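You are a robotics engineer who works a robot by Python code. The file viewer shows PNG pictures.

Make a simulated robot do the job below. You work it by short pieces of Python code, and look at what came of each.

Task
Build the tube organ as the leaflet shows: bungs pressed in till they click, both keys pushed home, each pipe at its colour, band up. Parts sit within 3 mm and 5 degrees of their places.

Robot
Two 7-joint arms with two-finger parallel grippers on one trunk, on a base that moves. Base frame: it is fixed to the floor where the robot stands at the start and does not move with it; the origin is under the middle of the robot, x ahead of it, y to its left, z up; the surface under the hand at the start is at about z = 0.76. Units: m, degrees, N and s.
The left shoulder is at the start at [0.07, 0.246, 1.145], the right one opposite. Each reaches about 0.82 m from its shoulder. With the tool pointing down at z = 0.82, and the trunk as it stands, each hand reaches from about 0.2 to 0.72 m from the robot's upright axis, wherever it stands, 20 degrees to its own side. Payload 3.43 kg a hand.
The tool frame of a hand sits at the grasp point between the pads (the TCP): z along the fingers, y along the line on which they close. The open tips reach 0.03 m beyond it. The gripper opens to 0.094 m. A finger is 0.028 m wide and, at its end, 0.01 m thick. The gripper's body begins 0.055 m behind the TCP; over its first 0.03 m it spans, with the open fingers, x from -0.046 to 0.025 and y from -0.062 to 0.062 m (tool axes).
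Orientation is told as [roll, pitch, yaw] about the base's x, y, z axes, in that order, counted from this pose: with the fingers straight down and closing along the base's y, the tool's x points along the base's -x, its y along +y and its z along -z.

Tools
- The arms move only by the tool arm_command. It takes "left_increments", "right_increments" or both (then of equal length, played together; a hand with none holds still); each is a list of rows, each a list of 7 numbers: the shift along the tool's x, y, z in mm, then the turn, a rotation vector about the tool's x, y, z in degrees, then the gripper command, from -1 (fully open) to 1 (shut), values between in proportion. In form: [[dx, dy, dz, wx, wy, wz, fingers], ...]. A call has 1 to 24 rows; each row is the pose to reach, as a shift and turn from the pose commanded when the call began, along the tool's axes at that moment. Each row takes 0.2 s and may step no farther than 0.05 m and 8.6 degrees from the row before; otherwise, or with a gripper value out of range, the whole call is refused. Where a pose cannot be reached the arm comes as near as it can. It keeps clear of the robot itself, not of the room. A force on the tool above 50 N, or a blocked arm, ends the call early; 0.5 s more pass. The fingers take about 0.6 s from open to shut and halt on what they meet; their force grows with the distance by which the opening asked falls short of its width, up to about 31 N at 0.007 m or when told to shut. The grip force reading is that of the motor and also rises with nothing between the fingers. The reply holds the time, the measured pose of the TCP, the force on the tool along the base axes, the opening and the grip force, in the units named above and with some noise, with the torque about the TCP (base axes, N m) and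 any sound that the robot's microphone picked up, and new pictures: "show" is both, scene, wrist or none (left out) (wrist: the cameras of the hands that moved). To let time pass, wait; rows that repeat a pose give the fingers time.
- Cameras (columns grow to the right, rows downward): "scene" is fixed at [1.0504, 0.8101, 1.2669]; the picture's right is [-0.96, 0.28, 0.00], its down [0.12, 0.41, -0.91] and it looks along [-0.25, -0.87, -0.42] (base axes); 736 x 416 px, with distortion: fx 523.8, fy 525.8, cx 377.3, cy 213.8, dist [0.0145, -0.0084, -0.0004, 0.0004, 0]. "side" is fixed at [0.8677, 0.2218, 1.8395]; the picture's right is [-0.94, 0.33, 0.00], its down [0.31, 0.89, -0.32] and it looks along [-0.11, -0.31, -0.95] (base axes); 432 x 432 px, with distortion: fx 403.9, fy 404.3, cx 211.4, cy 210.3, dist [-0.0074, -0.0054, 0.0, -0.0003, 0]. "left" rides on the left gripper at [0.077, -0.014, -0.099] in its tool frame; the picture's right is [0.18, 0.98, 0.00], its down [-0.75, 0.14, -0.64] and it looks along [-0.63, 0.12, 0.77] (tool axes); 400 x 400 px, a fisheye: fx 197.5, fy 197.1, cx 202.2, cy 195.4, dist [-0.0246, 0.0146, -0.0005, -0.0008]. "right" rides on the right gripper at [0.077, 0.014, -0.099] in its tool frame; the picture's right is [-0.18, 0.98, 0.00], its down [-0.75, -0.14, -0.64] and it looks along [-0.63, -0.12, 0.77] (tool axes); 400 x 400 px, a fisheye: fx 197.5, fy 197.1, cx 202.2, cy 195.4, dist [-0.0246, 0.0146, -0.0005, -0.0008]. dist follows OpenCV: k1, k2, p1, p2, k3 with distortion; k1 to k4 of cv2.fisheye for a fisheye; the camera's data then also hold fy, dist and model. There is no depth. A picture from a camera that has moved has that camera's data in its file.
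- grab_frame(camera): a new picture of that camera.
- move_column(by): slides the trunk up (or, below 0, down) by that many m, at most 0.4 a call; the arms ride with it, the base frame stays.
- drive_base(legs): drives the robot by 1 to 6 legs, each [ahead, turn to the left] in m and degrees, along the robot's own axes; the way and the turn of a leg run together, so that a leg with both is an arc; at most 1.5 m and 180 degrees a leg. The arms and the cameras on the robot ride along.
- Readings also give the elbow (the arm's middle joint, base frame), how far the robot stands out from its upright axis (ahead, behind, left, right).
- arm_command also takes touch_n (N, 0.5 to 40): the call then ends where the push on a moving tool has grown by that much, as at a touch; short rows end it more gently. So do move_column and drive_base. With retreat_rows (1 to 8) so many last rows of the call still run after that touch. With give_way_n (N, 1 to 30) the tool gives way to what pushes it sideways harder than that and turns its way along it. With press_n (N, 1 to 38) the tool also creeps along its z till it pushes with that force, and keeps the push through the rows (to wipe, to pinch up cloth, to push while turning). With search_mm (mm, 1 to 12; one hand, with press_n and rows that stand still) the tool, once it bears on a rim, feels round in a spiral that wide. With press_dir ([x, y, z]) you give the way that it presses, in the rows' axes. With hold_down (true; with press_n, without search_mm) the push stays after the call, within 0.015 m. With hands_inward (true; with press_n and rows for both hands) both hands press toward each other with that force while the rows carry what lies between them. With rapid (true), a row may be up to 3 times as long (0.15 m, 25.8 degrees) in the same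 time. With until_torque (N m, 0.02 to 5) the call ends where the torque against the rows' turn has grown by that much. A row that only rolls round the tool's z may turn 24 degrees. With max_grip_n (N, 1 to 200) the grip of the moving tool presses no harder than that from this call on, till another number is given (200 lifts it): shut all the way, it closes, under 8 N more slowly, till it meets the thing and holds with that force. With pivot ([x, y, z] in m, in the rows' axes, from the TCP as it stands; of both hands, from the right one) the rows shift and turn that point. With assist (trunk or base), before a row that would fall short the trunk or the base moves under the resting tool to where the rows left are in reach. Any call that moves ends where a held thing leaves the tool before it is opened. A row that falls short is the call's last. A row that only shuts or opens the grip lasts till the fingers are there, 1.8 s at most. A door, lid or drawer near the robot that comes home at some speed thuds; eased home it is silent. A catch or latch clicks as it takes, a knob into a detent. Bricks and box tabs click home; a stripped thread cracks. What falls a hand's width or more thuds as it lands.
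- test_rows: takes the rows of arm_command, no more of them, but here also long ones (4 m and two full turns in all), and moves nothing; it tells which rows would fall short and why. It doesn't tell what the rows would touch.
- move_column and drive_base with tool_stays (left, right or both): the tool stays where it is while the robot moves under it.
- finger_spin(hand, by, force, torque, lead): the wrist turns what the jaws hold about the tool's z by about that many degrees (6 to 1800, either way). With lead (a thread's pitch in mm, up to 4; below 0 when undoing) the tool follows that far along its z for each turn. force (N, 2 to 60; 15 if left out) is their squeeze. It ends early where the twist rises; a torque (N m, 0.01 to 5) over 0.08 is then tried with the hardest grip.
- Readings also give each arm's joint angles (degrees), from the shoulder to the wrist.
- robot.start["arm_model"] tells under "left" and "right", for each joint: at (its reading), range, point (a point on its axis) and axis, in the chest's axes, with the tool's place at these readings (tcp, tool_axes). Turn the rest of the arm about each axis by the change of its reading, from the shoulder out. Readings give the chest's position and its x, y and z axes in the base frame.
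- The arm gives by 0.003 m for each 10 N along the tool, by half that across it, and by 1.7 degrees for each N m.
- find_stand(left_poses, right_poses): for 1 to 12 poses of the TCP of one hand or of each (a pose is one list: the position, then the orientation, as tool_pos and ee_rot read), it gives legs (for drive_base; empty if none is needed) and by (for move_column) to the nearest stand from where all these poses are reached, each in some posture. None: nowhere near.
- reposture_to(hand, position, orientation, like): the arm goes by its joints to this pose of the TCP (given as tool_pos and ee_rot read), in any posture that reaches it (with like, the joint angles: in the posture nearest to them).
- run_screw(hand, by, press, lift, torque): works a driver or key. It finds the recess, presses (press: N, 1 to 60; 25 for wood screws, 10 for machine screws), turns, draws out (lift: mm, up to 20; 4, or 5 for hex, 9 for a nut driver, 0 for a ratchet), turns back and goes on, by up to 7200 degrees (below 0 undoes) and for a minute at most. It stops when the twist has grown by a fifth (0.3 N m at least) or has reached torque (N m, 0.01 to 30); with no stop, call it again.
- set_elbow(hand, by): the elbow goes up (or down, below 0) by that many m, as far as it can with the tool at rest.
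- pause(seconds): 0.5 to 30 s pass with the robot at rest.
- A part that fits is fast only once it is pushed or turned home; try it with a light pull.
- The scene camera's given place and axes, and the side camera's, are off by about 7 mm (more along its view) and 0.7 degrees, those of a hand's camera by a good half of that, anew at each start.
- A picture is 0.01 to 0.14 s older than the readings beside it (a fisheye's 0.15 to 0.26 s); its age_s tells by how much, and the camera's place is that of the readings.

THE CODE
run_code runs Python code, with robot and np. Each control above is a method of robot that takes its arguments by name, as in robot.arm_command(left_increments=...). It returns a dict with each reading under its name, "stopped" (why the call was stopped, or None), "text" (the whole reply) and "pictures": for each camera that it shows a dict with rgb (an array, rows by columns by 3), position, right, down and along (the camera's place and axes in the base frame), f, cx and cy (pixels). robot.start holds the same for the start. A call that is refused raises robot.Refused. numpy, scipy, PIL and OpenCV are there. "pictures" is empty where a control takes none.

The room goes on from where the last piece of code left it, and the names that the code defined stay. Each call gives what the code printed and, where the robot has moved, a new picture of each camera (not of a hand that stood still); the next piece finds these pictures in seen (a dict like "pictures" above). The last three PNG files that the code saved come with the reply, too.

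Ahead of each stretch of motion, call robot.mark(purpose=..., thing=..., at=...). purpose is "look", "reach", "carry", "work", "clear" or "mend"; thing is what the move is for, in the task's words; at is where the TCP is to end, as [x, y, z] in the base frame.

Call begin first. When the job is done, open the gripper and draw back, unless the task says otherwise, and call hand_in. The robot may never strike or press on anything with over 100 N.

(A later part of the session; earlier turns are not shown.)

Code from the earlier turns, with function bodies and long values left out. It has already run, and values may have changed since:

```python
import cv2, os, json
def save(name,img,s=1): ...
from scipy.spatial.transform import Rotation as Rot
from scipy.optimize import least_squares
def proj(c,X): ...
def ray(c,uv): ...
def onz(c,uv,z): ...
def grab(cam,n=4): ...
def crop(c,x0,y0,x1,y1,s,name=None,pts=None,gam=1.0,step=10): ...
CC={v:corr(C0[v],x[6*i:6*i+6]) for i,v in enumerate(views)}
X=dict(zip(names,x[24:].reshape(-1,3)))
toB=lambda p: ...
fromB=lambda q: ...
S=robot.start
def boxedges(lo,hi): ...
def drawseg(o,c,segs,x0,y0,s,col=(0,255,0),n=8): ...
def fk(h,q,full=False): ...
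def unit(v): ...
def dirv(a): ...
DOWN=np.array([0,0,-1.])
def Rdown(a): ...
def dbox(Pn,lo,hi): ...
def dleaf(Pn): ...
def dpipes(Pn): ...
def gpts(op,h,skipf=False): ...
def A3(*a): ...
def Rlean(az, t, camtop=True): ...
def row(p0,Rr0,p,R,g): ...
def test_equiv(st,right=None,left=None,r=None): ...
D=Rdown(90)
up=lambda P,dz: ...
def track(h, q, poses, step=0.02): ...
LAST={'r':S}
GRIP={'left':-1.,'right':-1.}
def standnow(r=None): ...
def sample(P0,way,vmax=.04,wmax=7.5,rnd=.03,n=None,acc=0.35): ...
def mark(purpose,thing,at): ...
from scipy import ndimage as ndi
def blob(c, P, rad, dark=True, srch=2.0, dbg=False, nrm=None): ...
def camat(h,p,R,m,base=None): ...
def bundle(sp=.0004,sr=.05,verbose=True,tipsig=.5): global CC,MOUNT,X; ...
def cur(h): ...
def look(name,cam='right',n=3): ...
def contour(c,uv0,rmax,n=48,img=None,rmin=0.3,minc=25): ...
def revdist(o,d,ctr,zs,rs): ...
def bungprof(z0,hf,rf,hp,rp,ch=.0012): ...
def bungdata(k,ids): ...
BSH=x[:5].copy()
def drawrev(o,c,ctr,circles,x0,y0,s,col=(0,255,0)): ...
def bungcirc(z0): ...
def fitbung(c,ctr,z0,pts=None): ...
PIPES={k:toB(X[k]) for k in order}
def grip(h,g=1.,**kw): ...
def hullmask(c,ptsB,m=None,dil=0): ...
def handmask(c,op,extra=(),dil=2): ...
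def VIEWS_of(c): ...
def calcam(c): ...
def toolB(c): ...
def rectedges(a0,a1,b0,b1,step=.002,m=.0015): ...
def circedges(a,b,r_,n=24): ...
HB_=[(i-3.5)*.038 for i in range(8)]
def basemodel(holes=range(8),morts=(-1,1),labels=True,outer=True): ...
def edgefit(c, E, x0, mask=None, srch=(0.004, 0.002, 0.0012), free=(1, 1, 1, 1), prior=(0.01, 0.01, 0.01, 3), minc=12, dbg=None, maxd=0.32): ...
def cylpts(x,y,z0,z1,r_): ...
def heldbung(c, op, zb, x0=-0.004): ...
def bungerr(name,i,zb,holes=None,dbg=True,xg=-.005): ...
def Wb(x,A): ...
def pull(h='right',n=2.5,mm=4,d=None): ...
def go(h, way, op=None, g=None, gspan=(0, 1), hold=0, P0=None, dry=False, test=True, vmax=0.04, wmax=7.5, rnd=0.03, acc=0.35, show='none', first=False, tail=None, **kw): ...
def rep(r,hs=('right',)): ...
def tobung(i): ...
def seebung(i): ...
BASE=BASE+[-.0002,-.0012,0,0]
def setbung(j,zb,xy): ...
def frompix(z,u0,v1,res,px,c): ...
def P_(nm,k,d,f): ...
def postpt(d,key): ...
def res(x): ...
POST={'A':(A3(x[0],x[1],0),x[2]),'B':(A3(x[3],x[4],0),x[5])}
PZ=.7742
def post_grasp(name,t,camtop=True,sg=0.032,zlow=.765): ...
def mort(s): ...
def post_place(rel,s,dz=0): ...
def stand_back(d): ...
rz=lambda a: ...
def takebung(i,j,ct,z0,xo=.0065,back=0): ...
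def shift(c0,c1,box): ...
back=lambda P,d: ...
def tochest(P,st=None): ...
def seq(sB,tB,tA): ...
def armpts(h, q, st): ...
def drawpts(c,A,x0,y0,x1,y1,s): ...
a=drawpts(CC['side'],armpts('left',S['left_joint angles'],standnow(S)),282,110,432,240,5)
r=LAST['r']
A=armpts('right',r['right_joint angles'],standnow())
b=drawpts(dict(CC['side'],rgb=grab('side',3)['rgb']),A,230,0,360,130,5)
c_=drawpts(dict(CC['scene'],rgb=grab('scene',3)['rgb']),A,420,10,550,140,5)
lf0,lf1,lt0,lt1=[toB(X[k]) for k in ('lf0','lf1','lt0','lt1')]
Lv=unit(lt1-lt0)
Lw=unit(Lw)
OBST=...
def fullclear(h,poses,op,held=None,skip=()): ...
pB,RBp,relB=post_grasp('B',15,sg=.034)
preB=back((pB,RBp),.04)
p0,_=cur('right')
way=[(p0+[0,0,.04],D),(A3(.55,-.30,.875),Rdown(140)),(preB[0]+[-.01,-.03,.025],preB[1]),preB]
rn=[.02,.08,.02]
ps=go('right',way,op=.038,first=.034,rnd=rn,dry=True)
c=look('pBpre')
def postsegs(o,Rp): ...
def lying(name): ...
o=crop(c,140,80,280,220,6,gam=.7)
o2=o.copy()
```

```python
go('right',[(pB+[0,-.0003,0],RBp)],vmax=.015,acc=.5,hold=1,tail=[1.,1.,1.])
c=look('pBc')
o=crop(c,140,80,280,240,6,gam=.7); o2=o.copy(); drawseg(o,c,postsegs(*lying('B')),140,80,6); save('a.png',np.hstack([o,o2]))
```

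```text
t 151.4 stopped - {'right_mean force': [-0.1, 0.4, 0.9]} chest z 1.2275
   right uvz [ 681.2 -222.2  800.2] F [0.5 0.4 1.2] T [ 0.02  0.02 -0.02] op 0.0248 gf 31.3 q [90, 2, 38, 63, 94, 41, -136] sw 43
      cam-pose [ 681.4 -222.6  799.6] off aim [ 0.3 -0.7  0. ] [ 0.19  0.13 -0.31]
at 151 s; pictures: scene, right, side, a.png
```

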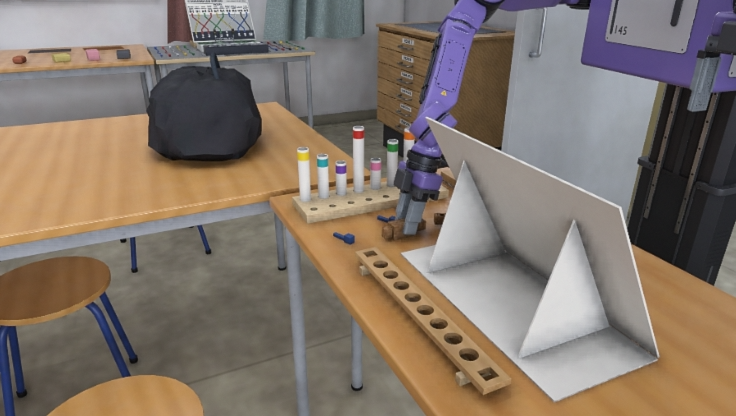

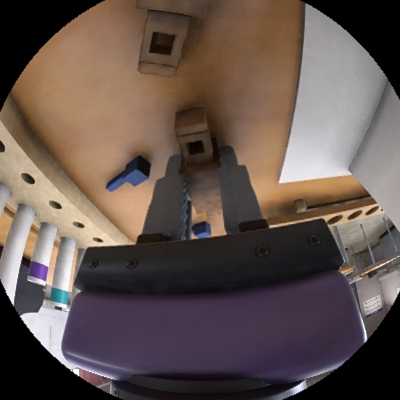

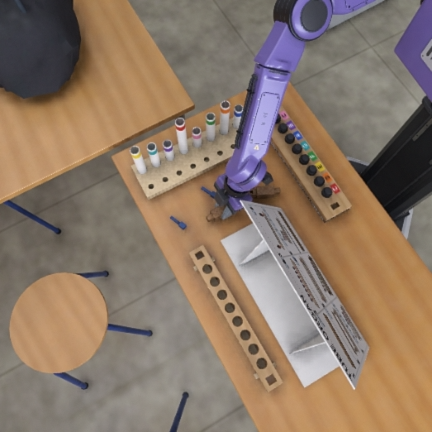

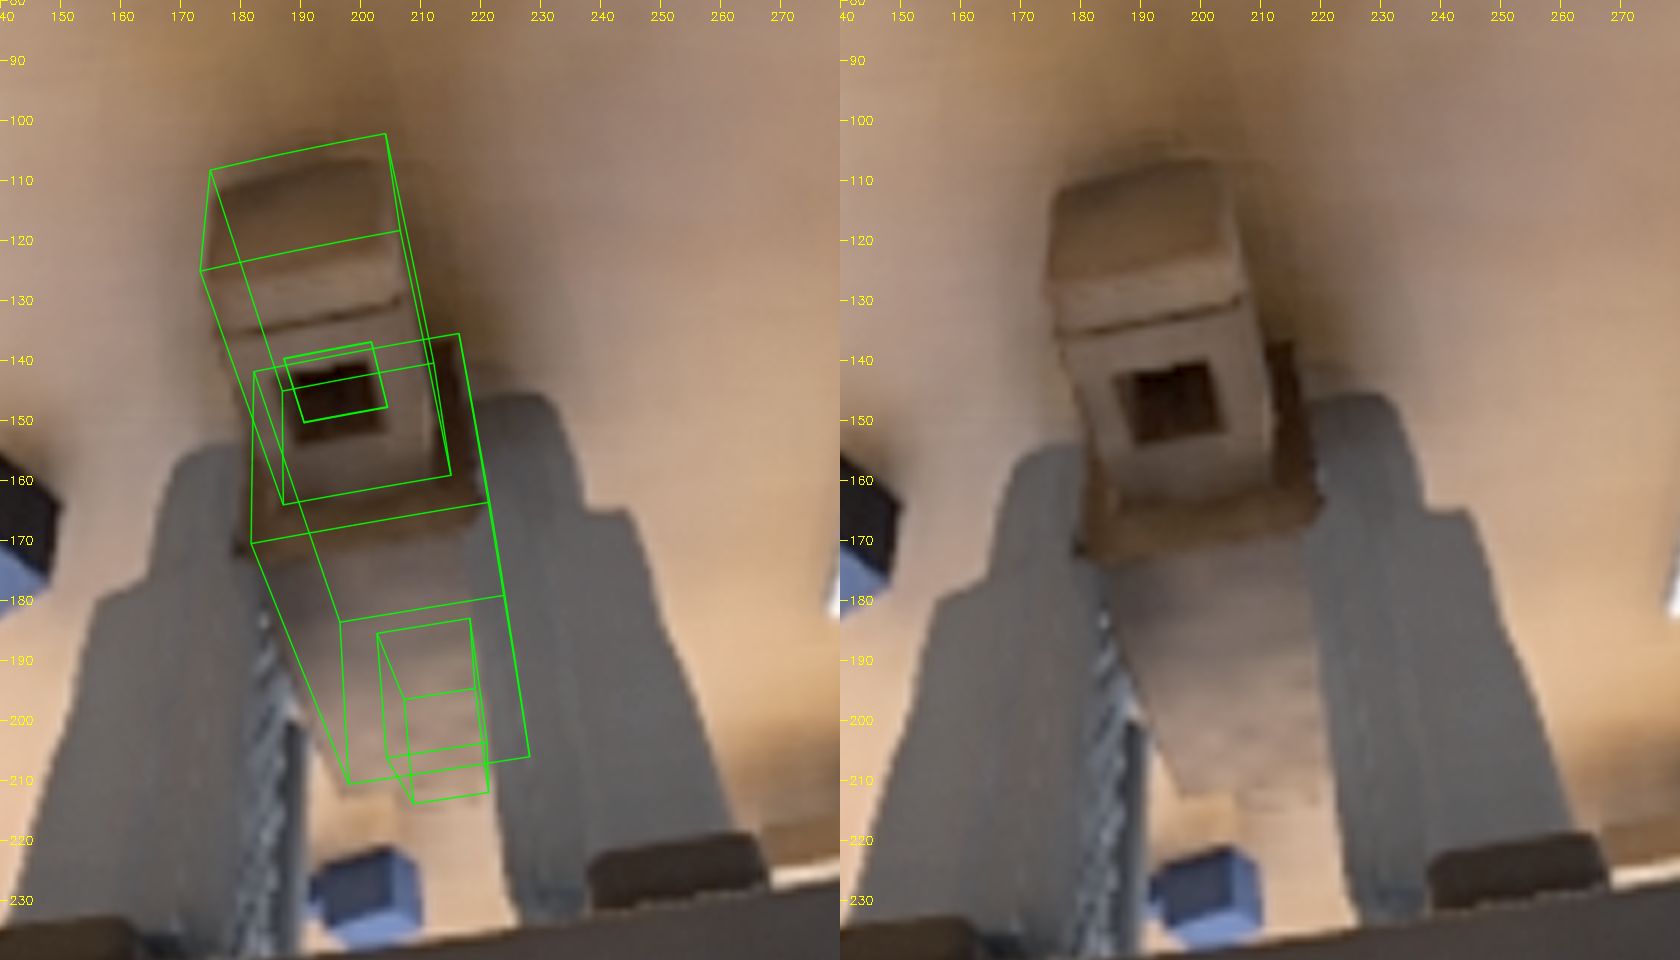

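```python
def PP(key):
    # post axes: (hole axis, across, length)
    k,a,b=key; L=.05
    return {'b0':A3(b*.015,a*.0128,0),'b1':A3(b*.015,a*.0128,L),'f':A3(b*.0096,a*.0057,-.016),'hc':A3(.0097,a*.0043,L+.015+b*.0043),'t':A3(b*.0094,a*.0083,L+.031)}[k]
def fitpost(c,pts,rel0,fp=1.):
    h=c['cam']; ct=camat(h,np.zeros(3),np.eye(3),MOUNT[h],c); Rtp=rel0[1].T; o0=-Rtp@rel0[0]
    def model(x): return o0+x[:3],Rot.from_rotvec(x[3:]).as_matrix()@Rtp
    def res(x):
        o,R=model(x); return np.r_[np.ravel([(proj(ct,o+R@PP(k))-uv)/.4 for k,uv in pts]),x[:3]/[.003,.0007,.003],np.degrees(x[3:])/[.3,.3*fp,.3]]
    sol=least_squares(res,np.zeros(6),x_scale=.001,loss='soft_l1'); o,R=model(sol.x)
    print('shift',sol.x[:3]*1000,np.degrees(sol.x[3:]),'res px',(sol.fun[:-6].reshape(-1,2)*.4).round(1).tolist())
    return (-R.T@o,R.T)
f=lambda p:np.array([140+(p[0]-840)/6,80+p[1]/6])
p,R=toolB(CC['pBc']); ol,Rl=lying('B'); rel0=(Rl.T@(p-ol),Rl.T@R); print(rel0[0],relB[0]); print(Rl.T@R[:,1])
pts=[(('hc',-1,1),f((1116,369))),(('hc',1,1),f((1210,357))),(('hc',1,-1),f((1224,432))),(('hc',-1,-1),f((1133,447))),(('b1',-1,1),f((1076,565))),(('b1',1,-1),f((1294,341))),(('b0',-1,1),f((1181,797))),(('f',-1,1),f((1238,812))),(('f',1,1),f((1318,800))),(('t',-1,1),f((1046,283))),(('t',1,1),f((1222,252)))]
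sg=np.sign((Rl.T@R[:,1])[1]); pts=[((k,a*sg,b),uv) for (k,a,b),uv in pts]
relBm=fitpost(CC['pBc'],pts,rel0); print(relBm)
c=CC['pBc']; print('post A hole: seen',blob(c,X['pAh'],.0048,srch=2.5)[1]*1000,X['pAh']*1000)
c=CC['pBpre']; print('pre: A',toB(blob(c,X['pAh'],.0048,srch=2.5)[1]-X['pAh'])*1000,'B',toB(blob(c,X['pBh'],.0048,srch=2.5)[1]-X['pBh'])*1000)
c=CC['pBc']; print('grip: A',toB(blob(c,X['pAh'],.0048,srch=2.5)[1]-X['pAh'])*1000,'B',toB(blob(c,X['pBh'],.0048,srch=2.5)[1]-X['pBh'])*1000)
```

```text
[ 0.025 -0.001  0.041] [0.025 0.    0.041]
[ 0.003  1.    -0.005]
shift [-1.268 -1.412 -0.351] [0.033 0.185 0.456] res px [[-0.0, 1.1], [-0.8, 0.4], [-0.4, -1.2], [0.5, -1.1], [0.8, -0.4], [0.0, 0.2], [-0.5, 0.1], [1.0, -0.0], [0.2, 0.2], [-0.8, 0.4], [0.6, -0.4]]
(array([0.025, 0.   , 0.042]), array([[-0.26 ,  0.002, -0.966],
       [-0.002,  1.   ,  0.003],
       [ 0.966,  0.003, -0.26 ]]))
post A hole: seen [ 626.19  -126.711  782.644] [ 624.766 -126.954  782.644]
pre: A [ 0.246 -0.173  0.   ] B [ 0.748 -0.196  0.   ]
grip: A [1.444 0.006 0.   ] B [ 3.515 -0.64   0.   ]
at 151 s; pictures: none, as the robot has not moved
```

```python
def heldpts(rel):
    o=-rel[1].T@rel[0]; S_=postsegs(o,rel[1].T); return toB(np.array([np.linspace(a,b,4) for a,b in S_]).reshape(-1,3))
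TB=post_place(relBm,-1); HP=heldpts(relBm)
p0,R0_=cur('right')
mid=(A3(.53,-.315,.915),Rlean(0,42,True)@rz(-90))
way=[(p0+[-.012,-.012,.05],R0_),mid,(TB[0]+[0.0,0.004,.065],TB[1]),up(TB,.025)]; rn=[.025,.12,.025]
ps=sample((p0,R0_),way,.04,8.2,rn); print(len(ps))
fullclear('right',ps+[TB],.025,HP)
print(test_equiv(standnow(),ps[1::2]+[TB,up(TB,.07)],r=LAST['r']))
```

```text
27
{'arm': {'leaf': (33, 0)}, 'hand': {'leaf': (23, 0), 'table': (20, 0), 'organ': (20, 27), 'bungs': (6, 27)}, 'held': {'table': (7, 27), 'pipes': (29, 17), 'organ': (0, 27), 'bungs': (15, 27)}} end q [ 59.  68.  37. 120. -95. 100. 107.] sw [42. 38. 43. 57. 66. 75. 76. 67. 46. 30.] err 0.0
right hand would fall short: row 13, 14, 15 (row 13: joint 2, 7 at its end (1 is at the shoulder); short by 0.004 m and 35.0 degrees; another posture of the arm reaches the last pose; with assist the robot looks for a place from which the rows are in reach)
at 151 s; pictures: scene, side
```

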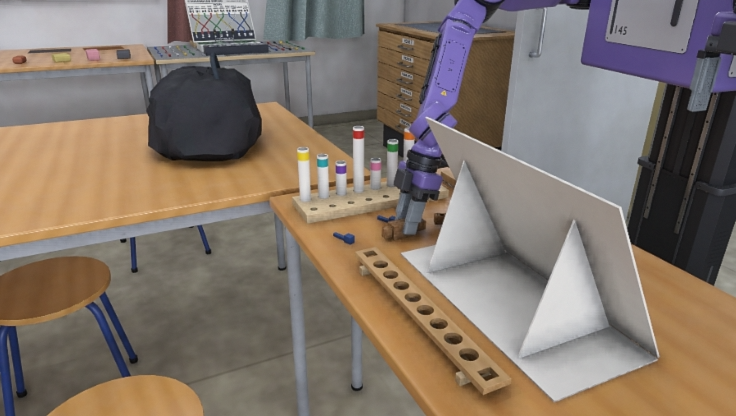

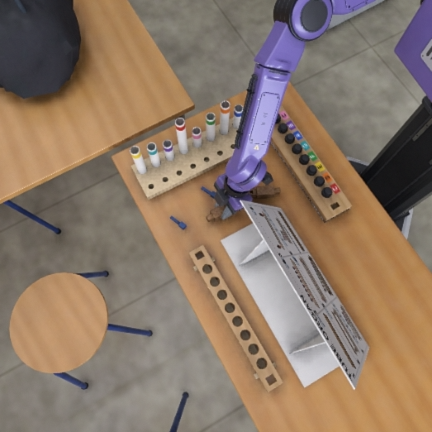

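```python
def testposes(h,poses,P0=None):
    P0=P0 or cur(h); return robot.test_rows(**{h+'_increments':[row(P0[0],P0[1],p,R,GRIP[h]) for p,R in poses]})['text']
def short(t): return t.split(';')[0][-110:]
P0=cur('right')
for mp in (A3(.53,-.315,.915),A3(.55,-.33,.90),A3(.52,-.30,.88),A3(.50,-.34,.88)):
  for lean in (25,42,60):
    for az in (0,25):
        mid=(mp,Rlean(az,lean,True)@rz(-90-az*0))
        way=[(p0+[-.012,-.012,.05],R0_),mid,(TB[0]+[0.0,0.004,.055],TB[1]),up(TB,.025)]
        ps=sample(P0,way,.04,8.2,rn,n=22,acc=.6)
        print(mp,lean,az,short(testposes('right',ps+[TB,up(TB,.07)],P0)))
```

```text
[ 0.53  -0.315  0.915] 25 0 right hand would fall short: row 21, 22, 23, 24 (row 21: joint 2, 7 at its end (1 is at the shoulder)
[ 0.53  -0.315  0.915] 25 25 every row is in reach
[ 0.53  -0.315  0.915] 42 0 right hand would fall short: row 21, 22, 23, 24 (row 21: joint 2, 7 at its end (1 is at the shoulder)
[ 0.53  -0.315  0.915] 42 25 every row is in reach
[ 0.53  -0.315  0.915] 60 0 right hand would fall short: row 21, 22, 23, 24 (row 21: joint 2, 7 at its end (1 is at the shoulder)
[ 0.53  -0.315  0.915] 60 25 right hand would fall short: row 21, 22, 23, 24 (row 21: joint 2, 7 at its end (1 is at the shoulder)
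[ 0.55 -0.33  0.9 ] 25 0 right hand would fall short: row 21, 22, 23, 24 (row 21: joint 2, 7 at its end (1 is at the shoulder)
[ 0.55 -0.33  0.9 ] 25 25 every row is in reach
[ 0.55 -0.33  0.9 ] 42 0 right hand would fall short: row 21, 22, 23, 24 (row 21: joint 2, 7 at its end (1 is at the shoulder)
[ 0.55 -0.33  0.9 ] 42 25 every row is in reach
[ 0.55 -0.33  0.9 ] 60 0 right hand would fall short: row 21, 22, 23, 24 (row 21: joint 2, 7 at its end (1 is at the shoulder)
[ 0.55 -0.33  0.9 ] 60 25 right hand would fall short: row 21, 22, 23, 24 (row 21: joint 2, 7 at its end (1 is at the shoulder)
[ 0.52 -0.3   0.88] 25 0 right hand would fall short: row 21, 22, 23, 24 (row 21: joint 2, 7 at its end (1 is at the shoulder)
[ 0.52 -0.3   0.88] 25 25 right hand would fall short: row 21, 22, 23, 24 (row 21: joint 2, 7 at its end (1 is at the shoulder)
[ 0.52 -0.3   0.88] 42 0 right hand would fall short: row 21, 22, 23, 24 (row 21: joint 2, 7 at its end (1 is at the shoulder)
[ 0.52 -0.3   0.88] 42 25 right hand would fall short: row 21, 22, 23, 24 (row 21: joint 2, 7 at its end (1 is at the shoulder)
[ 0.52 -0.3   0.88] 60 0 right hand would fall short: row 21, 22, 23, 24 (row 21: joint 2, 7 at its end (1 is at the shoulder)
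[ 0.52 -0.3   0.88] 60 25 right hand would fall short: row 21, 22, 23, 24 (row 21: joint 2, 7 at its end (1 is at the shoulder)
[ 0.5  -0.34  0.88] 25 0 right hand would fall short: row 21, 22, 23, 24 (row 21: joint 2, 7 at its end (1 is at the shoulder)
[ 0.5  -0.34  0.88] 25 25 every row is in reach
[ 0.5  -0.34  0.88] 42 0 right hand would fall short: row 21, 22, 23, 24 (row 21: joint 2, 7 at its end (1 is at the shoulder)
[ 0.5  -0.34  0.88] 42 25 every row is in reach
[ 0.5  -0.34  0.88] 60 0 right hand would fall short: row 21, 22, 23, 24 (row 21: joint 2, 7 at its end (1 is at the shoulder)
[ 0.5  -0.34  0.88] 60 25 right hand would fall short: row 21, 22, 23, 24 (row 21: joint 2, 7 at its end (1 is at the shoulder)
at 151 s; pictures: scene, side
```

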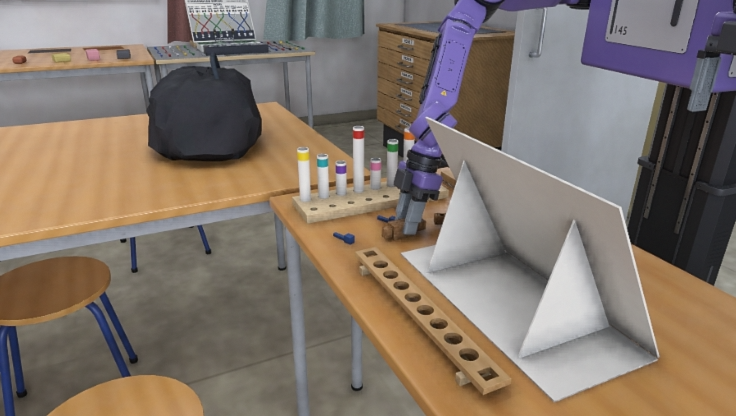

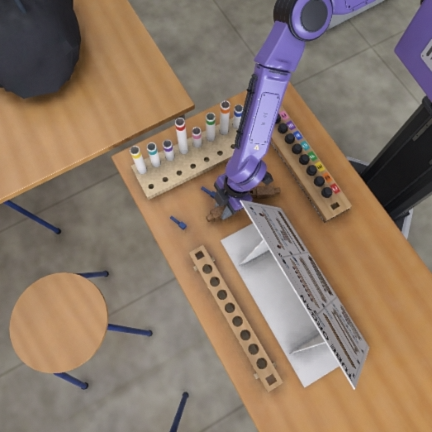

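```python
mid=(A3(.53,-.32,.912),Rlean(25,33,True)@rz(-90))
w1=[(p0+[-.012,-.012,.05],R0_),mid]; w2=[(TB[0]+[0.0,0.004,.058],TB[1]),up(TB,.025)]
ps1=sample(P0,w1,.04,7.8,.025); ps2=sample(mid,w2,.04,7.8,.028); print(len(ps1),len(ps2))
fullclear('right',ps1+ps2,.025,HP)
al=ps1+ps2; print(short(testposes('right',al[1::2]+[TB,up(TB,.07)],P0)))
mark('carry','post',TB[0])
go('right',w1,wmax=7.8,rnd=.025)
ps=go('right',w2,wmax=7.8,rnd=.028,dry=True); print(short(testposes('right',ps+[TB,up(TB,.07)]))); fullclear('right',ps,.025,HP)
```

```text
13 17
{'arm': {'leaf': (32, 0)}, 'hand': {'leaf': (22, 0), 'table': (19, 0), 'bungs': (25, 29)}, 'held': {'table': (13, 0), 'pipes': (28, 19), 'organ': (9, 29), 'bungs': (15, 29)}} end q [ 56.  75.  42. 126. -95.  93. 106.] sw [42. 40. 41. 55. 64. 72. 77. 71. 60. 46.] err 0.0
every row is in reach
t 154.5 stopped - {} chest z 1.2296
   right uvz [ 530.8 -319.2  911.4] F [-0.6 -0.1  0.1] T [-0.07  0.01  0.03] op 0.0248 gf 31.2 q [111, 53, 36, 127, 26, 41, -28] sw 63
      cam-pose [ 530.7 -319.5  910.8] off aim [ 0.7  0.5 -1.2] [-0.14 -0.23  0.22]
17 rows every row is in reach {'leaf': 153, 'pipes': 48, 'zmin': np.float64(59.5)}
every row is in reach
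{'arm': {}, 'hand': {'bungs': (25, 16)}, 'held': {'table': (32, 16), 'pipes': (28, 6), 'organ': (9, 16), 'bungs': (15, 16)}} end q [ 55.  75.  44. 125. -95.  93. 106.] sw [65. 75. 75. 67. 56. 41.] err 0.0
at 155 s; pictures: scene, right, side
```

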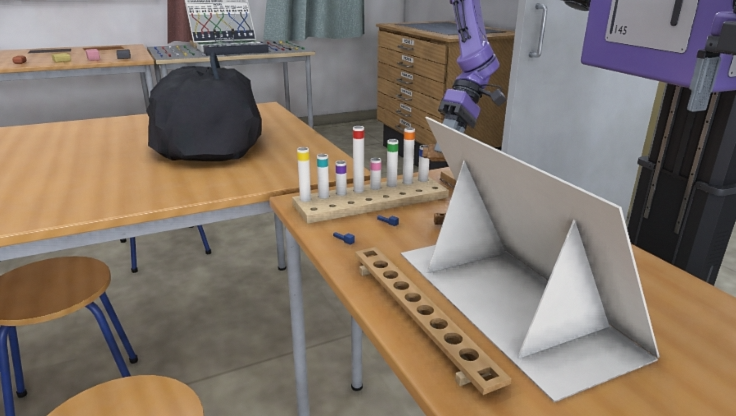

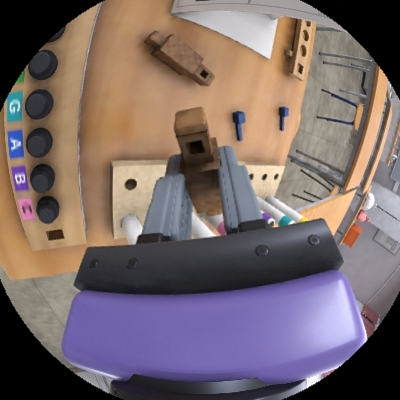

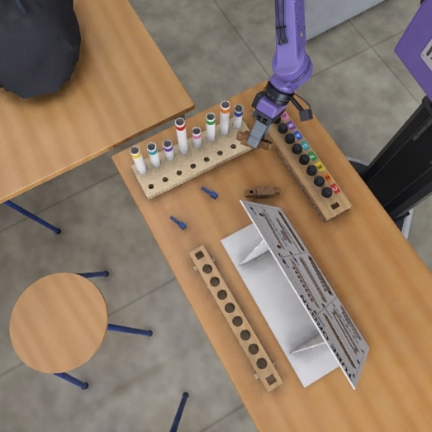

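```python
go('right',w2,wmax=7.8,rnd=.028,hold=2)
c=look('pBh'); p,R=toolB(c)
def drawbase(o,c,xb,x0,y0,s,E=None):
    E=basemodel() if E is None else E
    for q in (proj(c,fromB(Wb(xb,E[:,:2])))-[x0,y0])*s: cv2.circle(o,tuple(np.round(q).astype(int)),1,(0,255,255),-1)
def inhand(rel,p,R): Rp=R@rel[1].T; return p-Rp@rel[0],Rp
o=crop(c,110,90,290,250,4.5,gam=.7); o2=o.copy(); drawseg(o,c,postsegs(*inhand(relBm,p,R)),110,90,4.5); drawbase(o,c,BASE,110,90,4.5); save('a.png',np.hstack([o,o2]))
```

```text
t 158.6 stopped - {'right_mean force': [-0.3, 0.1, -0.9]} chest z 1.2296
   right uvz [ 388.4 -428.2  851.1] F [ 0.5 -0.6 -1. ] T [ 0.02 -0.02  0.01] op 0.0248 gf 30.9 q [57, 74, 41, 126, -96, 95, 105] sw 37
      cam-pose [ 388.  -429.8  849.7] off aim [-0.3  1.4  0.1] [ 0.03 -0.25 -0.06]
at 159 s; pictures: scene, right, side, a.png
```

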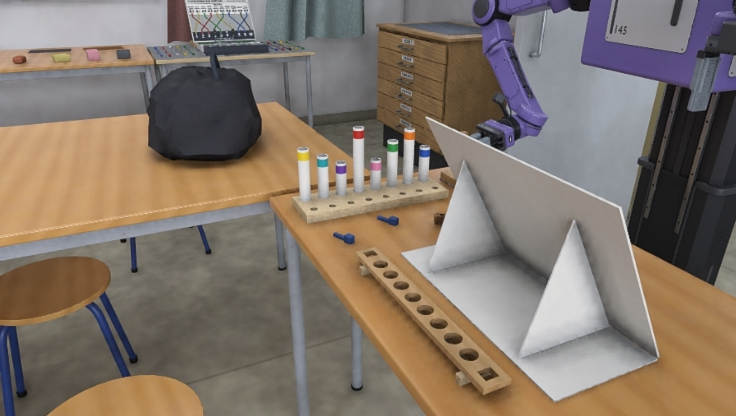

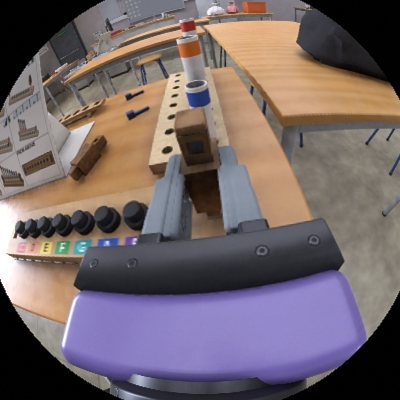

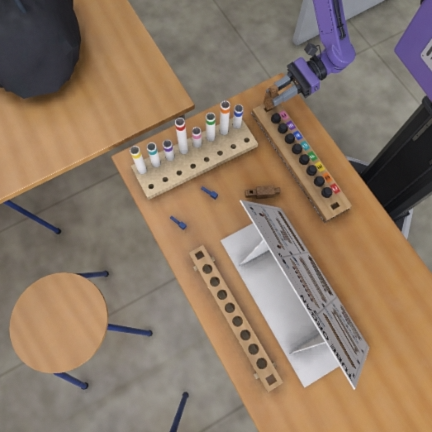

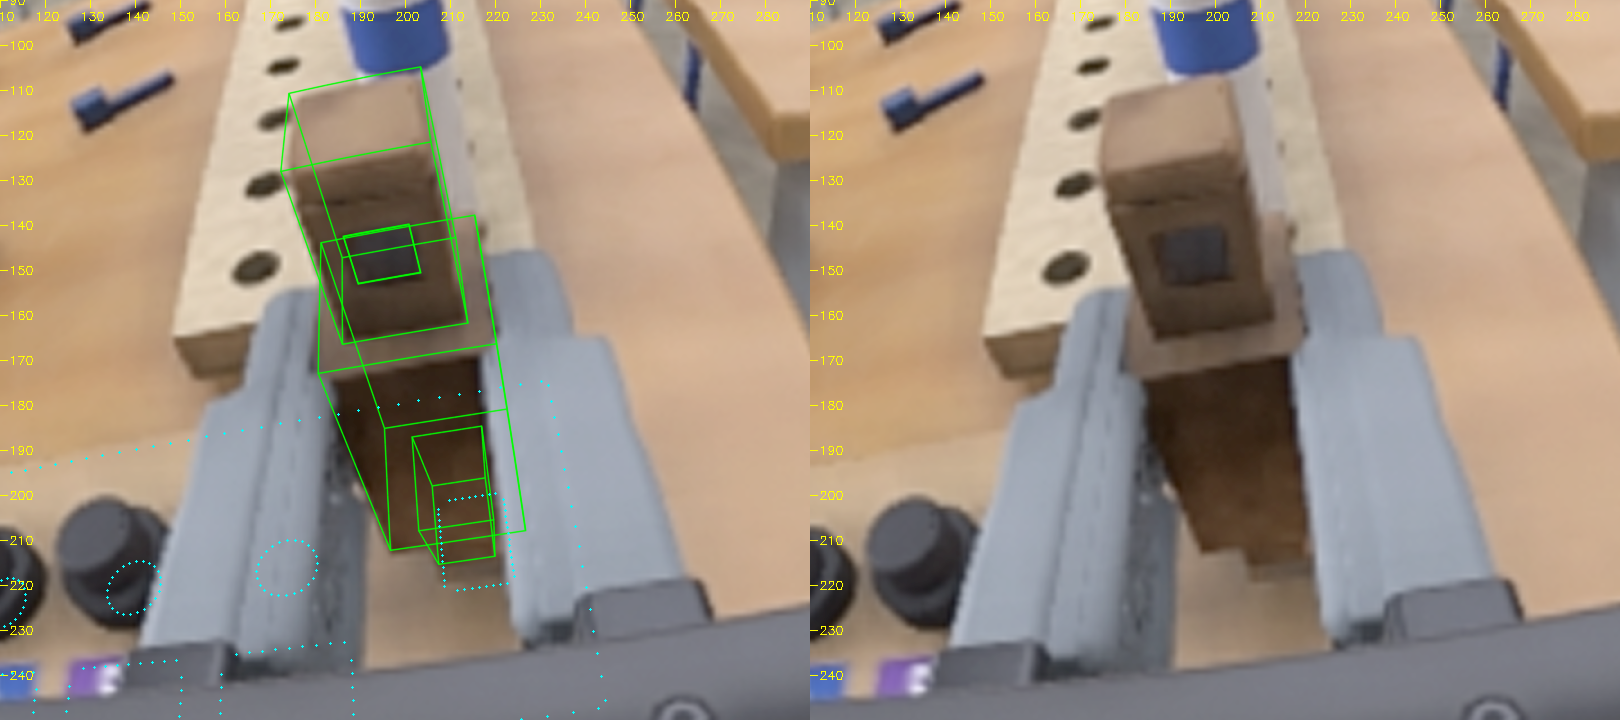

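```python
def bungmask(c,m,xb=None):
    xb=BASE if xb is None else xb
    for j in range(8):
        hj=Wb(xb,np.array([0,HB_[j]])); mm=hullmask(c,cylpts(hj[0],hj[1],hj[2],hj[2]+.009,.0145)); mm=hullmask(c,cylpts(hj[0],hj[1],hj[2],hj[2]+.022,.0105),mm)
        m=np.maximum(m,cv2.dilate(mm,np.ones((3,3),np.uint8)))
    return m
def bungsfit(c,m,ids,x0=None):
    x0=BASE if x0 is None else x0; Dd=[]; o=toB(c['position'])
    for j in ids:
        P=fromB(Wb(x0,np.array([0,HB_[j]]))+[0,0,.011]); uv=proj(c,P); dist=np.linalg.norm(P-c['position'])
        pts=contour(c,uv,.0145/dist*c['f']*1.55+1,n=72,minc=35); pts=pts[ndi.map_coordinates(m,[pts[:,1],pts[:,0]],order=0,mode='nearest')==0]
        if len(pts): Dd.append((j,toB(ray(c,pts)),dist/c['f']))
    def res(x):
        zs,rs=bungprof(x[2],*BSH[1:]); return np.concatenate([revdist(o,d,Wb(x,np.array([0,HB_[j]]))[:2],zs,rs)*abs(d[:,2])**.5/s/.25 for j,d,s in Dd]+[(x-x0)/[.01,.01,.002,.2]])
    sol=least_squares(res,x0,loss='cauchy',x_scale=[.001,.001,.001,.2]); return sol.x,len(sol.fun),np.median(abs(sol.fun)).round(2)
c=CC['pBh']; m=handmask(c,.0248,[heldpts(relBm)],dil=1)
xb1,q,_=edgefit(c,basemodel(holes=[]),BASE,bungmask(c,m),prior=(.005,.005,.002,.2),dbg=('a.png',0,170,260,270,6),maxd=.4); print(xb1,q,Wb(xb1,np.array([0,-.175]))*1000)
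xb2,n,q=bungsfit(c,m,range(1,6)); print(xb2,n,q,Wb(xb2,np.array([0,-.175]))*1000)
p,R=toolB(c); o,Rp=inhand(relBm,p,R); print('foot',(o+Rp@A3(0,0,-.016))*1000,Rp.round(4))
crop(c,185,195,235,235,20,'b.png',gam=.6,step=5)
```

```text
[ 0.416 -0.257  0.784 -0.404] (124, 0.18) [ 414.473 -431.834  783.704]
[ 0.416 -0.256  0.784 -0.298] 279 0.49 [ 415.404 -430.759  783.521]
foot [ 412.764 -429.812  792.04 ] [[-1.    -0.008 -0.004]
 [ 0.008 -1.    -0.001]
 [-0.004 -0.001  1.   ]]
at 159 s; pictures: a.png, b.png
```

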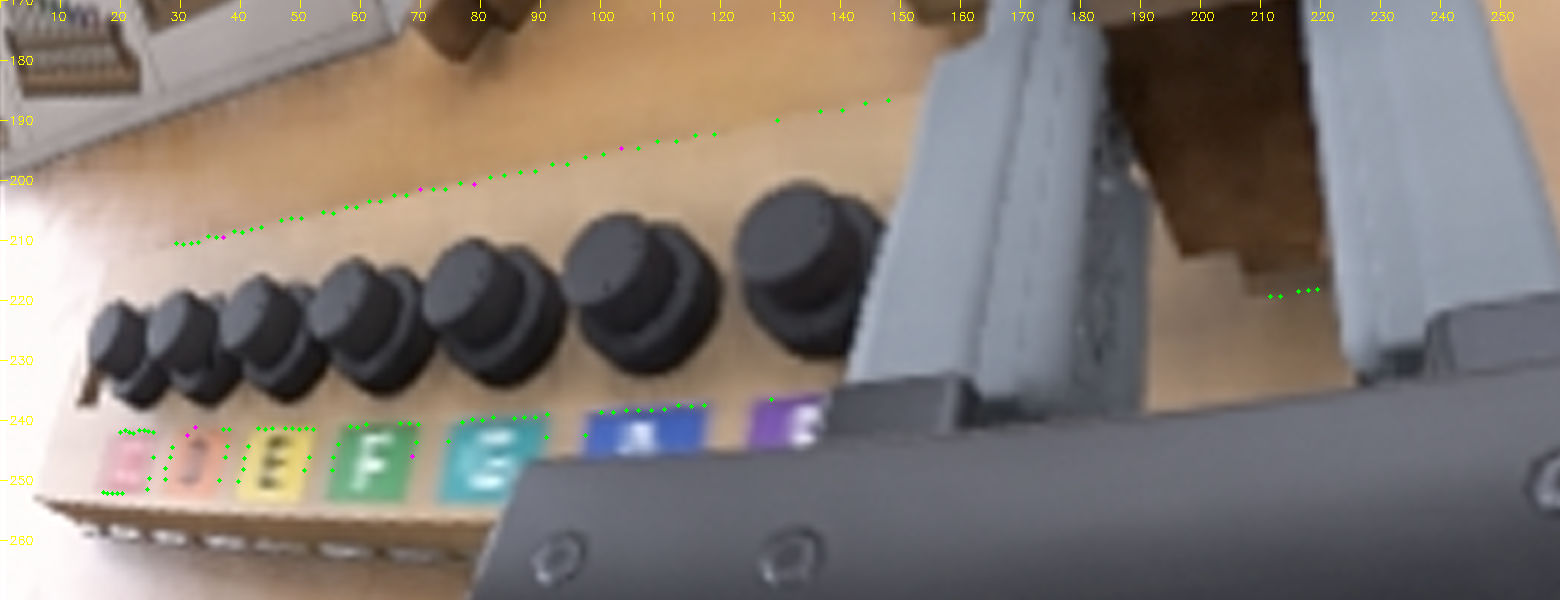

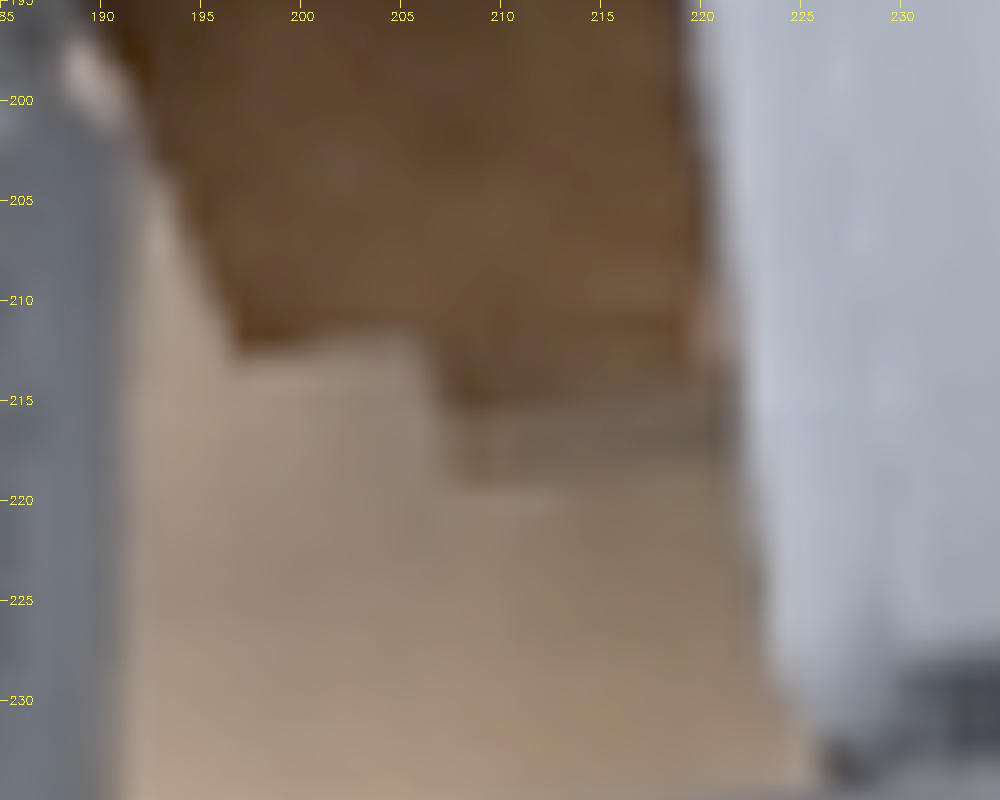

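```python
print('mortise corner',toB(onz(c,(207.6,219.5),.7836))*1000)
print('foot corners',toB(onz(c,[(207.3,215.7),(219.7,214.2)],.792))*1000)
print('shoulder corner',toB(onz(c,(196.7,213.2),.808))*1000)
```

```text
mortise corner [ 403.456 -422.923  783.6  ]
foot corners [[ 402.806 -423.928  792.   ]
 [ 402.426 -435.203  792.   ]]
shoulder corner [ 397.502 -417.195  808.   ]
at 159 s; pictures: none, as the robot has not moved
```

```python
e=A3(.0024,-.001,0); seat=p+e+[0,0,.7836-.808]; TBl=(seat,TB[1])
mark('work','post',seat)
r=go('right',[up(TBl,.019),up(TBl,.002)],vmax=.004,rnd=.002,acc=.6,touch_n=6)
```

```text
t 160.4 stopped - {} chest z 1.2319
   right uvz [ 389.7 -429.3  829. ] F [1.7 1.4 0. ] T [ 0.09 -0.09  0.01] op 0.0248 gf 31.0 q [52, 70, 44, 120, -96, 97, 107] sw 34
      cam-pose [ 391.6 -431.6  828.6] off aim [ 1.2 -0.8  1.2] [ 0.25 -0.39  0.02]
at 160 s; pictures: scene, right, side
```

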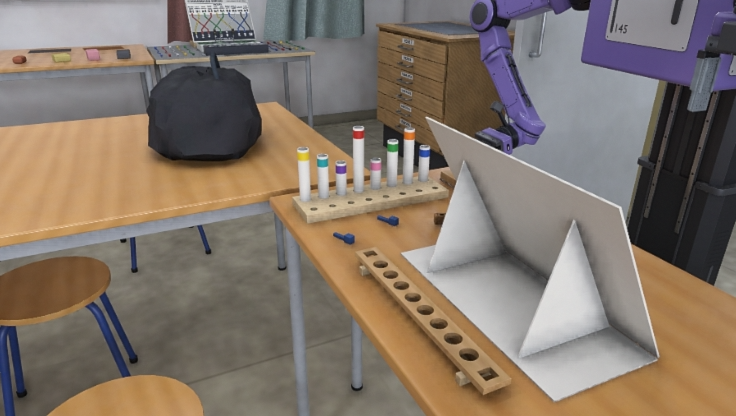

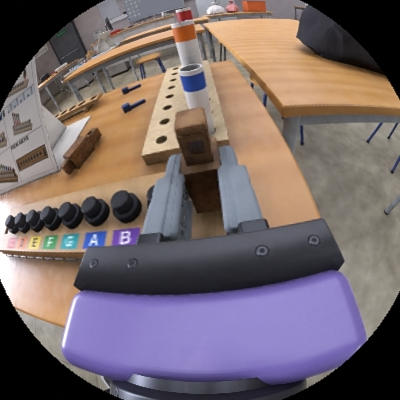

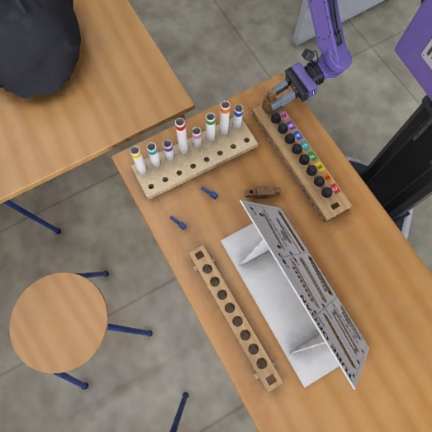

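```python
p,R=cur('right'); dd=[float(a) for a in R.T@DOWN]
r=rep(robot.arm_command(right_increments=[[0,0,0,0,0,0,1]]*3,press_n=20,press_dir=dd,show='none')); print((cur('right')[0]-seat)*1000)
c=look('pBs'); m=handmask(c,.0248,[heldpts(relBm)],dil=1)
xb1,q,_=edgefit(c,basemodel(holes=[],morts=[]),BASE,bungmask(c,m),prior=(.005,.005,.002,.2),maxd=.4)
p,R=toolB(c); o,Rp=inhand(relBm,p,R); print(q,'shoulder - mortise',(o-Wb(xb1,np.array([0,-.175])))*1000,Rp[:,2])
crop(c,140,90,260,240,6,'a.png',gam=.6)
```

```text
t 161.6 stopped - {'right_mean force': [0.7, -0.1, 12.3]} chest z 1.2316
   right uvz [ 389.7 -429.4  825.7] F [ 0.8 -1.1 20.5] T [-0.01 -0.39  0.01] op 0.0248 gf 30.9 q [52, 69, 44, 119, -96, 98, 107] sw 34
[-0.431 -0.882  0.799]
(100, 0.2) shoulder - mortise [ 1.332 -0.366 -0.243] [-0.016 -0.002  1.   ]
at 162 s; pictures: scene, side, a.png
```

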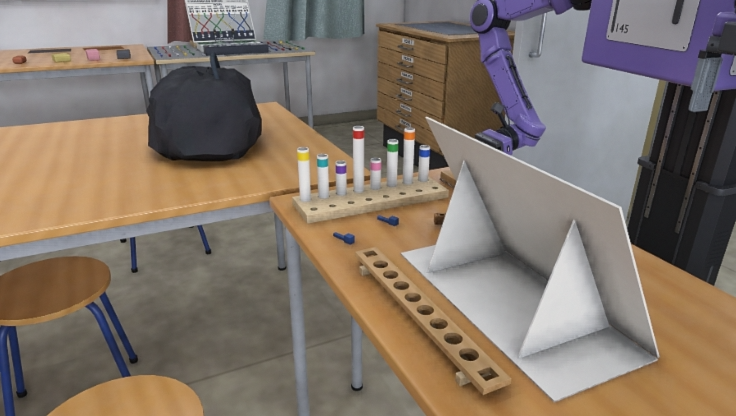

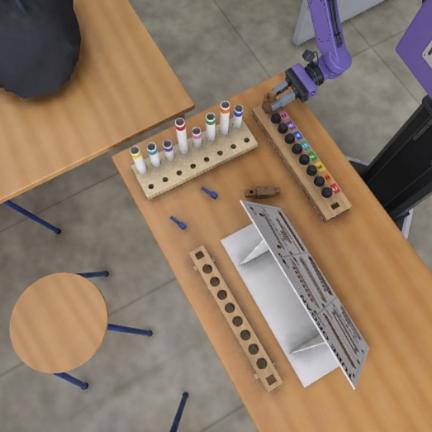

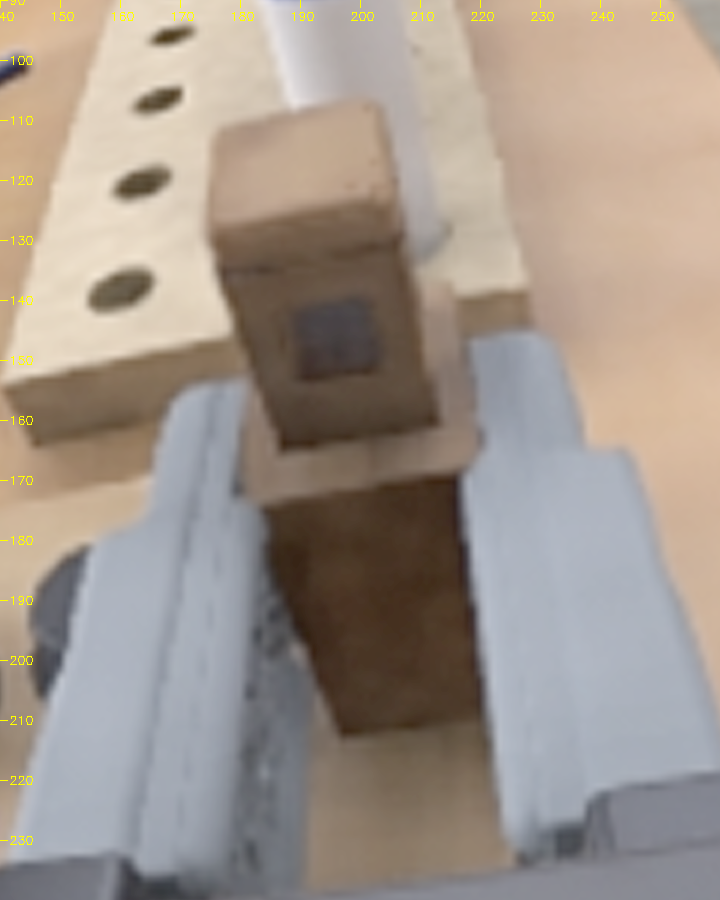

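```python
print([l for l in r['text'].split('\n') if not l.startswith(('left','right_','chest'))])
r=rep(robot.pause(seconds=0.5))
```

```text
['time_s: 161.6', "right joints allow a turn about the tool's z of: [60.0, -280.0]", 'trunk travel left (down, up): [-0.81, 0.03]', 'robot x, y, heading: [0.1111, -0.0942, 5.6]', 'stands out: [0.355, 0.272, 0.606, 0.584]']
t 162.1 stopped - {'right_mean force': [0.8, -1.4, 20.6]} chest z 1.2315
   right uvz [ 389.7 -429.4  825.7] F [ 0.7 -2.1 20.8] T [-0.01 -0.41  0.  ] op 0.0248 gf 30.7 q [52, 69, 44, 119, -96, 98, 107] sw 34
at 162 s; pictures: scene, side
```

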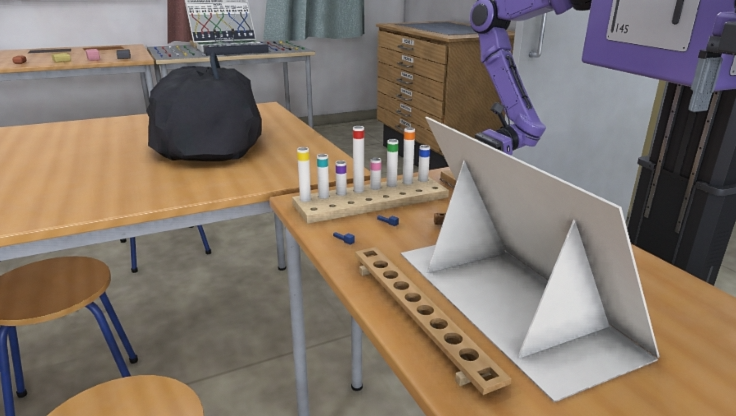

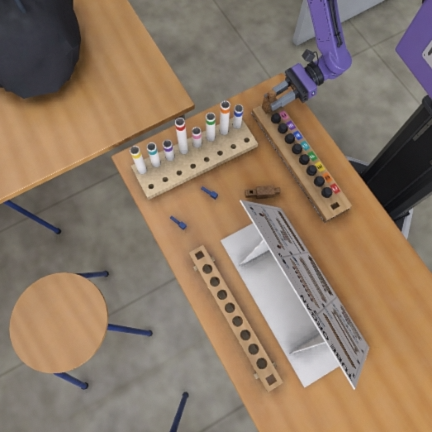

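```python
def nudge(h,d,n=2,**kw):
    p,R=cur(h); dv=R.T@np.asarray(d,float)
    r=robot.arm_command(**{h+'_increments':[list(dv*k/n)+[0,0,0,GRIP[h]] for k in range(1,n+1)]},show='none',**kw); rep(r,(h,)); print('moved',((cur(h)[0]-p)*1000).round(1)); return r
r=nudge('right',[0,0,3.2])
```

```text
t 162.7 stopped - {} chest z 1.2311
   right uvz [ 389.8 -429.4  825.8] F [ 0.6  0.3 12.4] T [-0.03 -0.39 -0.01] op 0.0248 gf 31.4 q [52, 69, 44, 119, -96, 98, 107] sw 34
moved [0.9 0.6 0.1]
at 163 s; pictures: scene, side
```

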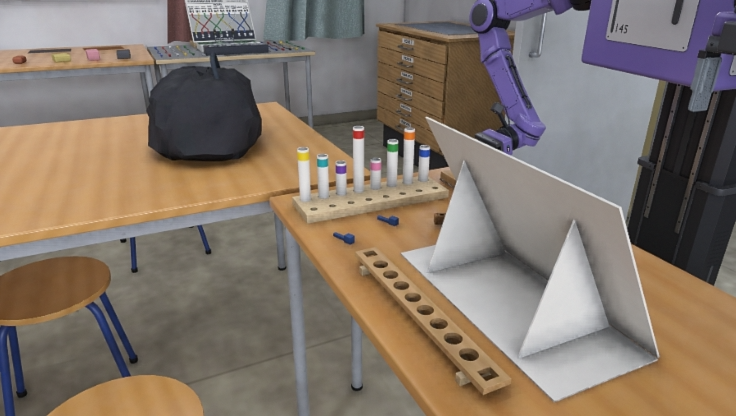

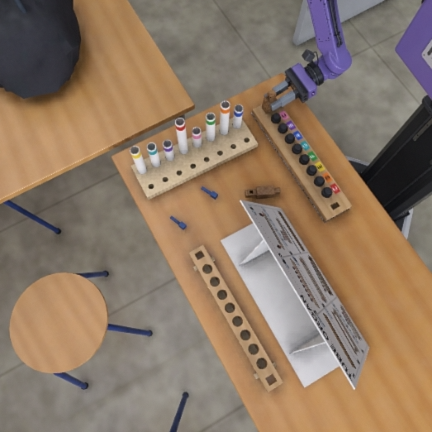

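```python
r=nudge('right',[0,0,7.5],n=5,touch_n=15)
```

```text
t 164.1 stopped - {} chest z 1.231
   right uvz [ 389.2 -429.6  830.5] F [ 2.2  2.1 -1.3] T [ 0.12 -0.09  0.03] op 0.0248 gf 31.4 q [53, 71, 44, 121, -95, 96, 107] sw 35
moved [ 0.8 -0.   4.6]
at 164 s; pictures: scene, right, side
```

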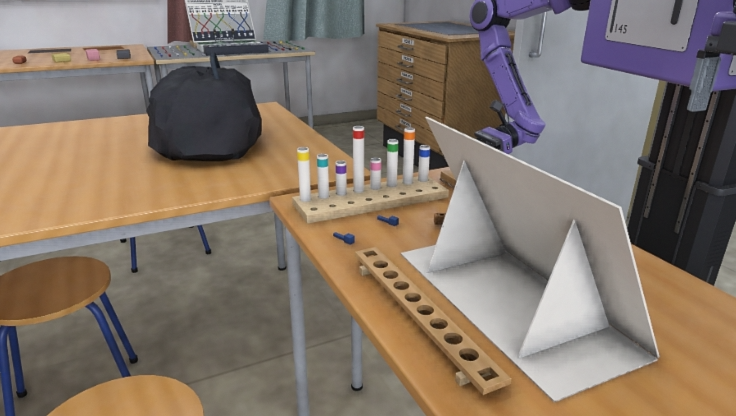

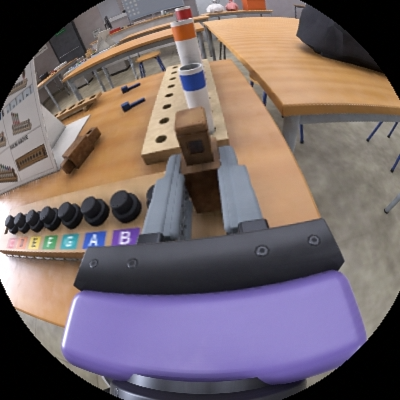

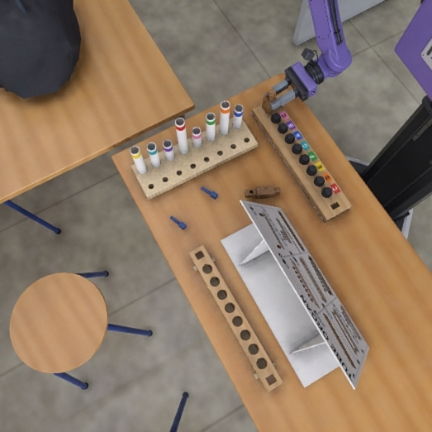

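```python
mark('work','post',seat)
r=nudge('right',[.7,.5,14],n=3)
p,R=cur('right'); dd=[float(a) for a in R.T@DOWN]
r=rep(robot.arm_command(right_increments=[[0,0,0,0,0,0,1]]*2,press_n=35,press_dir=dd,search_mm=2,show='none')); print((cur('right')[0]-seat)*1000)
```

```text
t 165.0 stopped - {} chest z 1.2322
   right uvz [ 391.7 -429.9  845. ] F [-0.5 -0.5 -0.7] T [0.01 0.05 0.  ] op 0.0248 gf 31.1 q [55, 74, 43, 124, -95, 94, 106] sw 38
moved [ 0.1 -0.5 14.8]
t 184.7 stopped - {'the right tool went since the first touch': [0.0, 0.0004, -0.0001], 'right_mean force': [-2.7, 0.2, 6.5]} chest z 1.2313
   right uvz [ 389.7 -429.7  827.1] F [-4.2 -1.2  6.6] T [ 0.02 -0.08 -0.04] op 0.0248 gf 31.3 q [55, 68, 40, 120, -95, 99, 106] sw 34
[0.915 0.122 0.301]
at 185 s; pictures: scene, right, side
```

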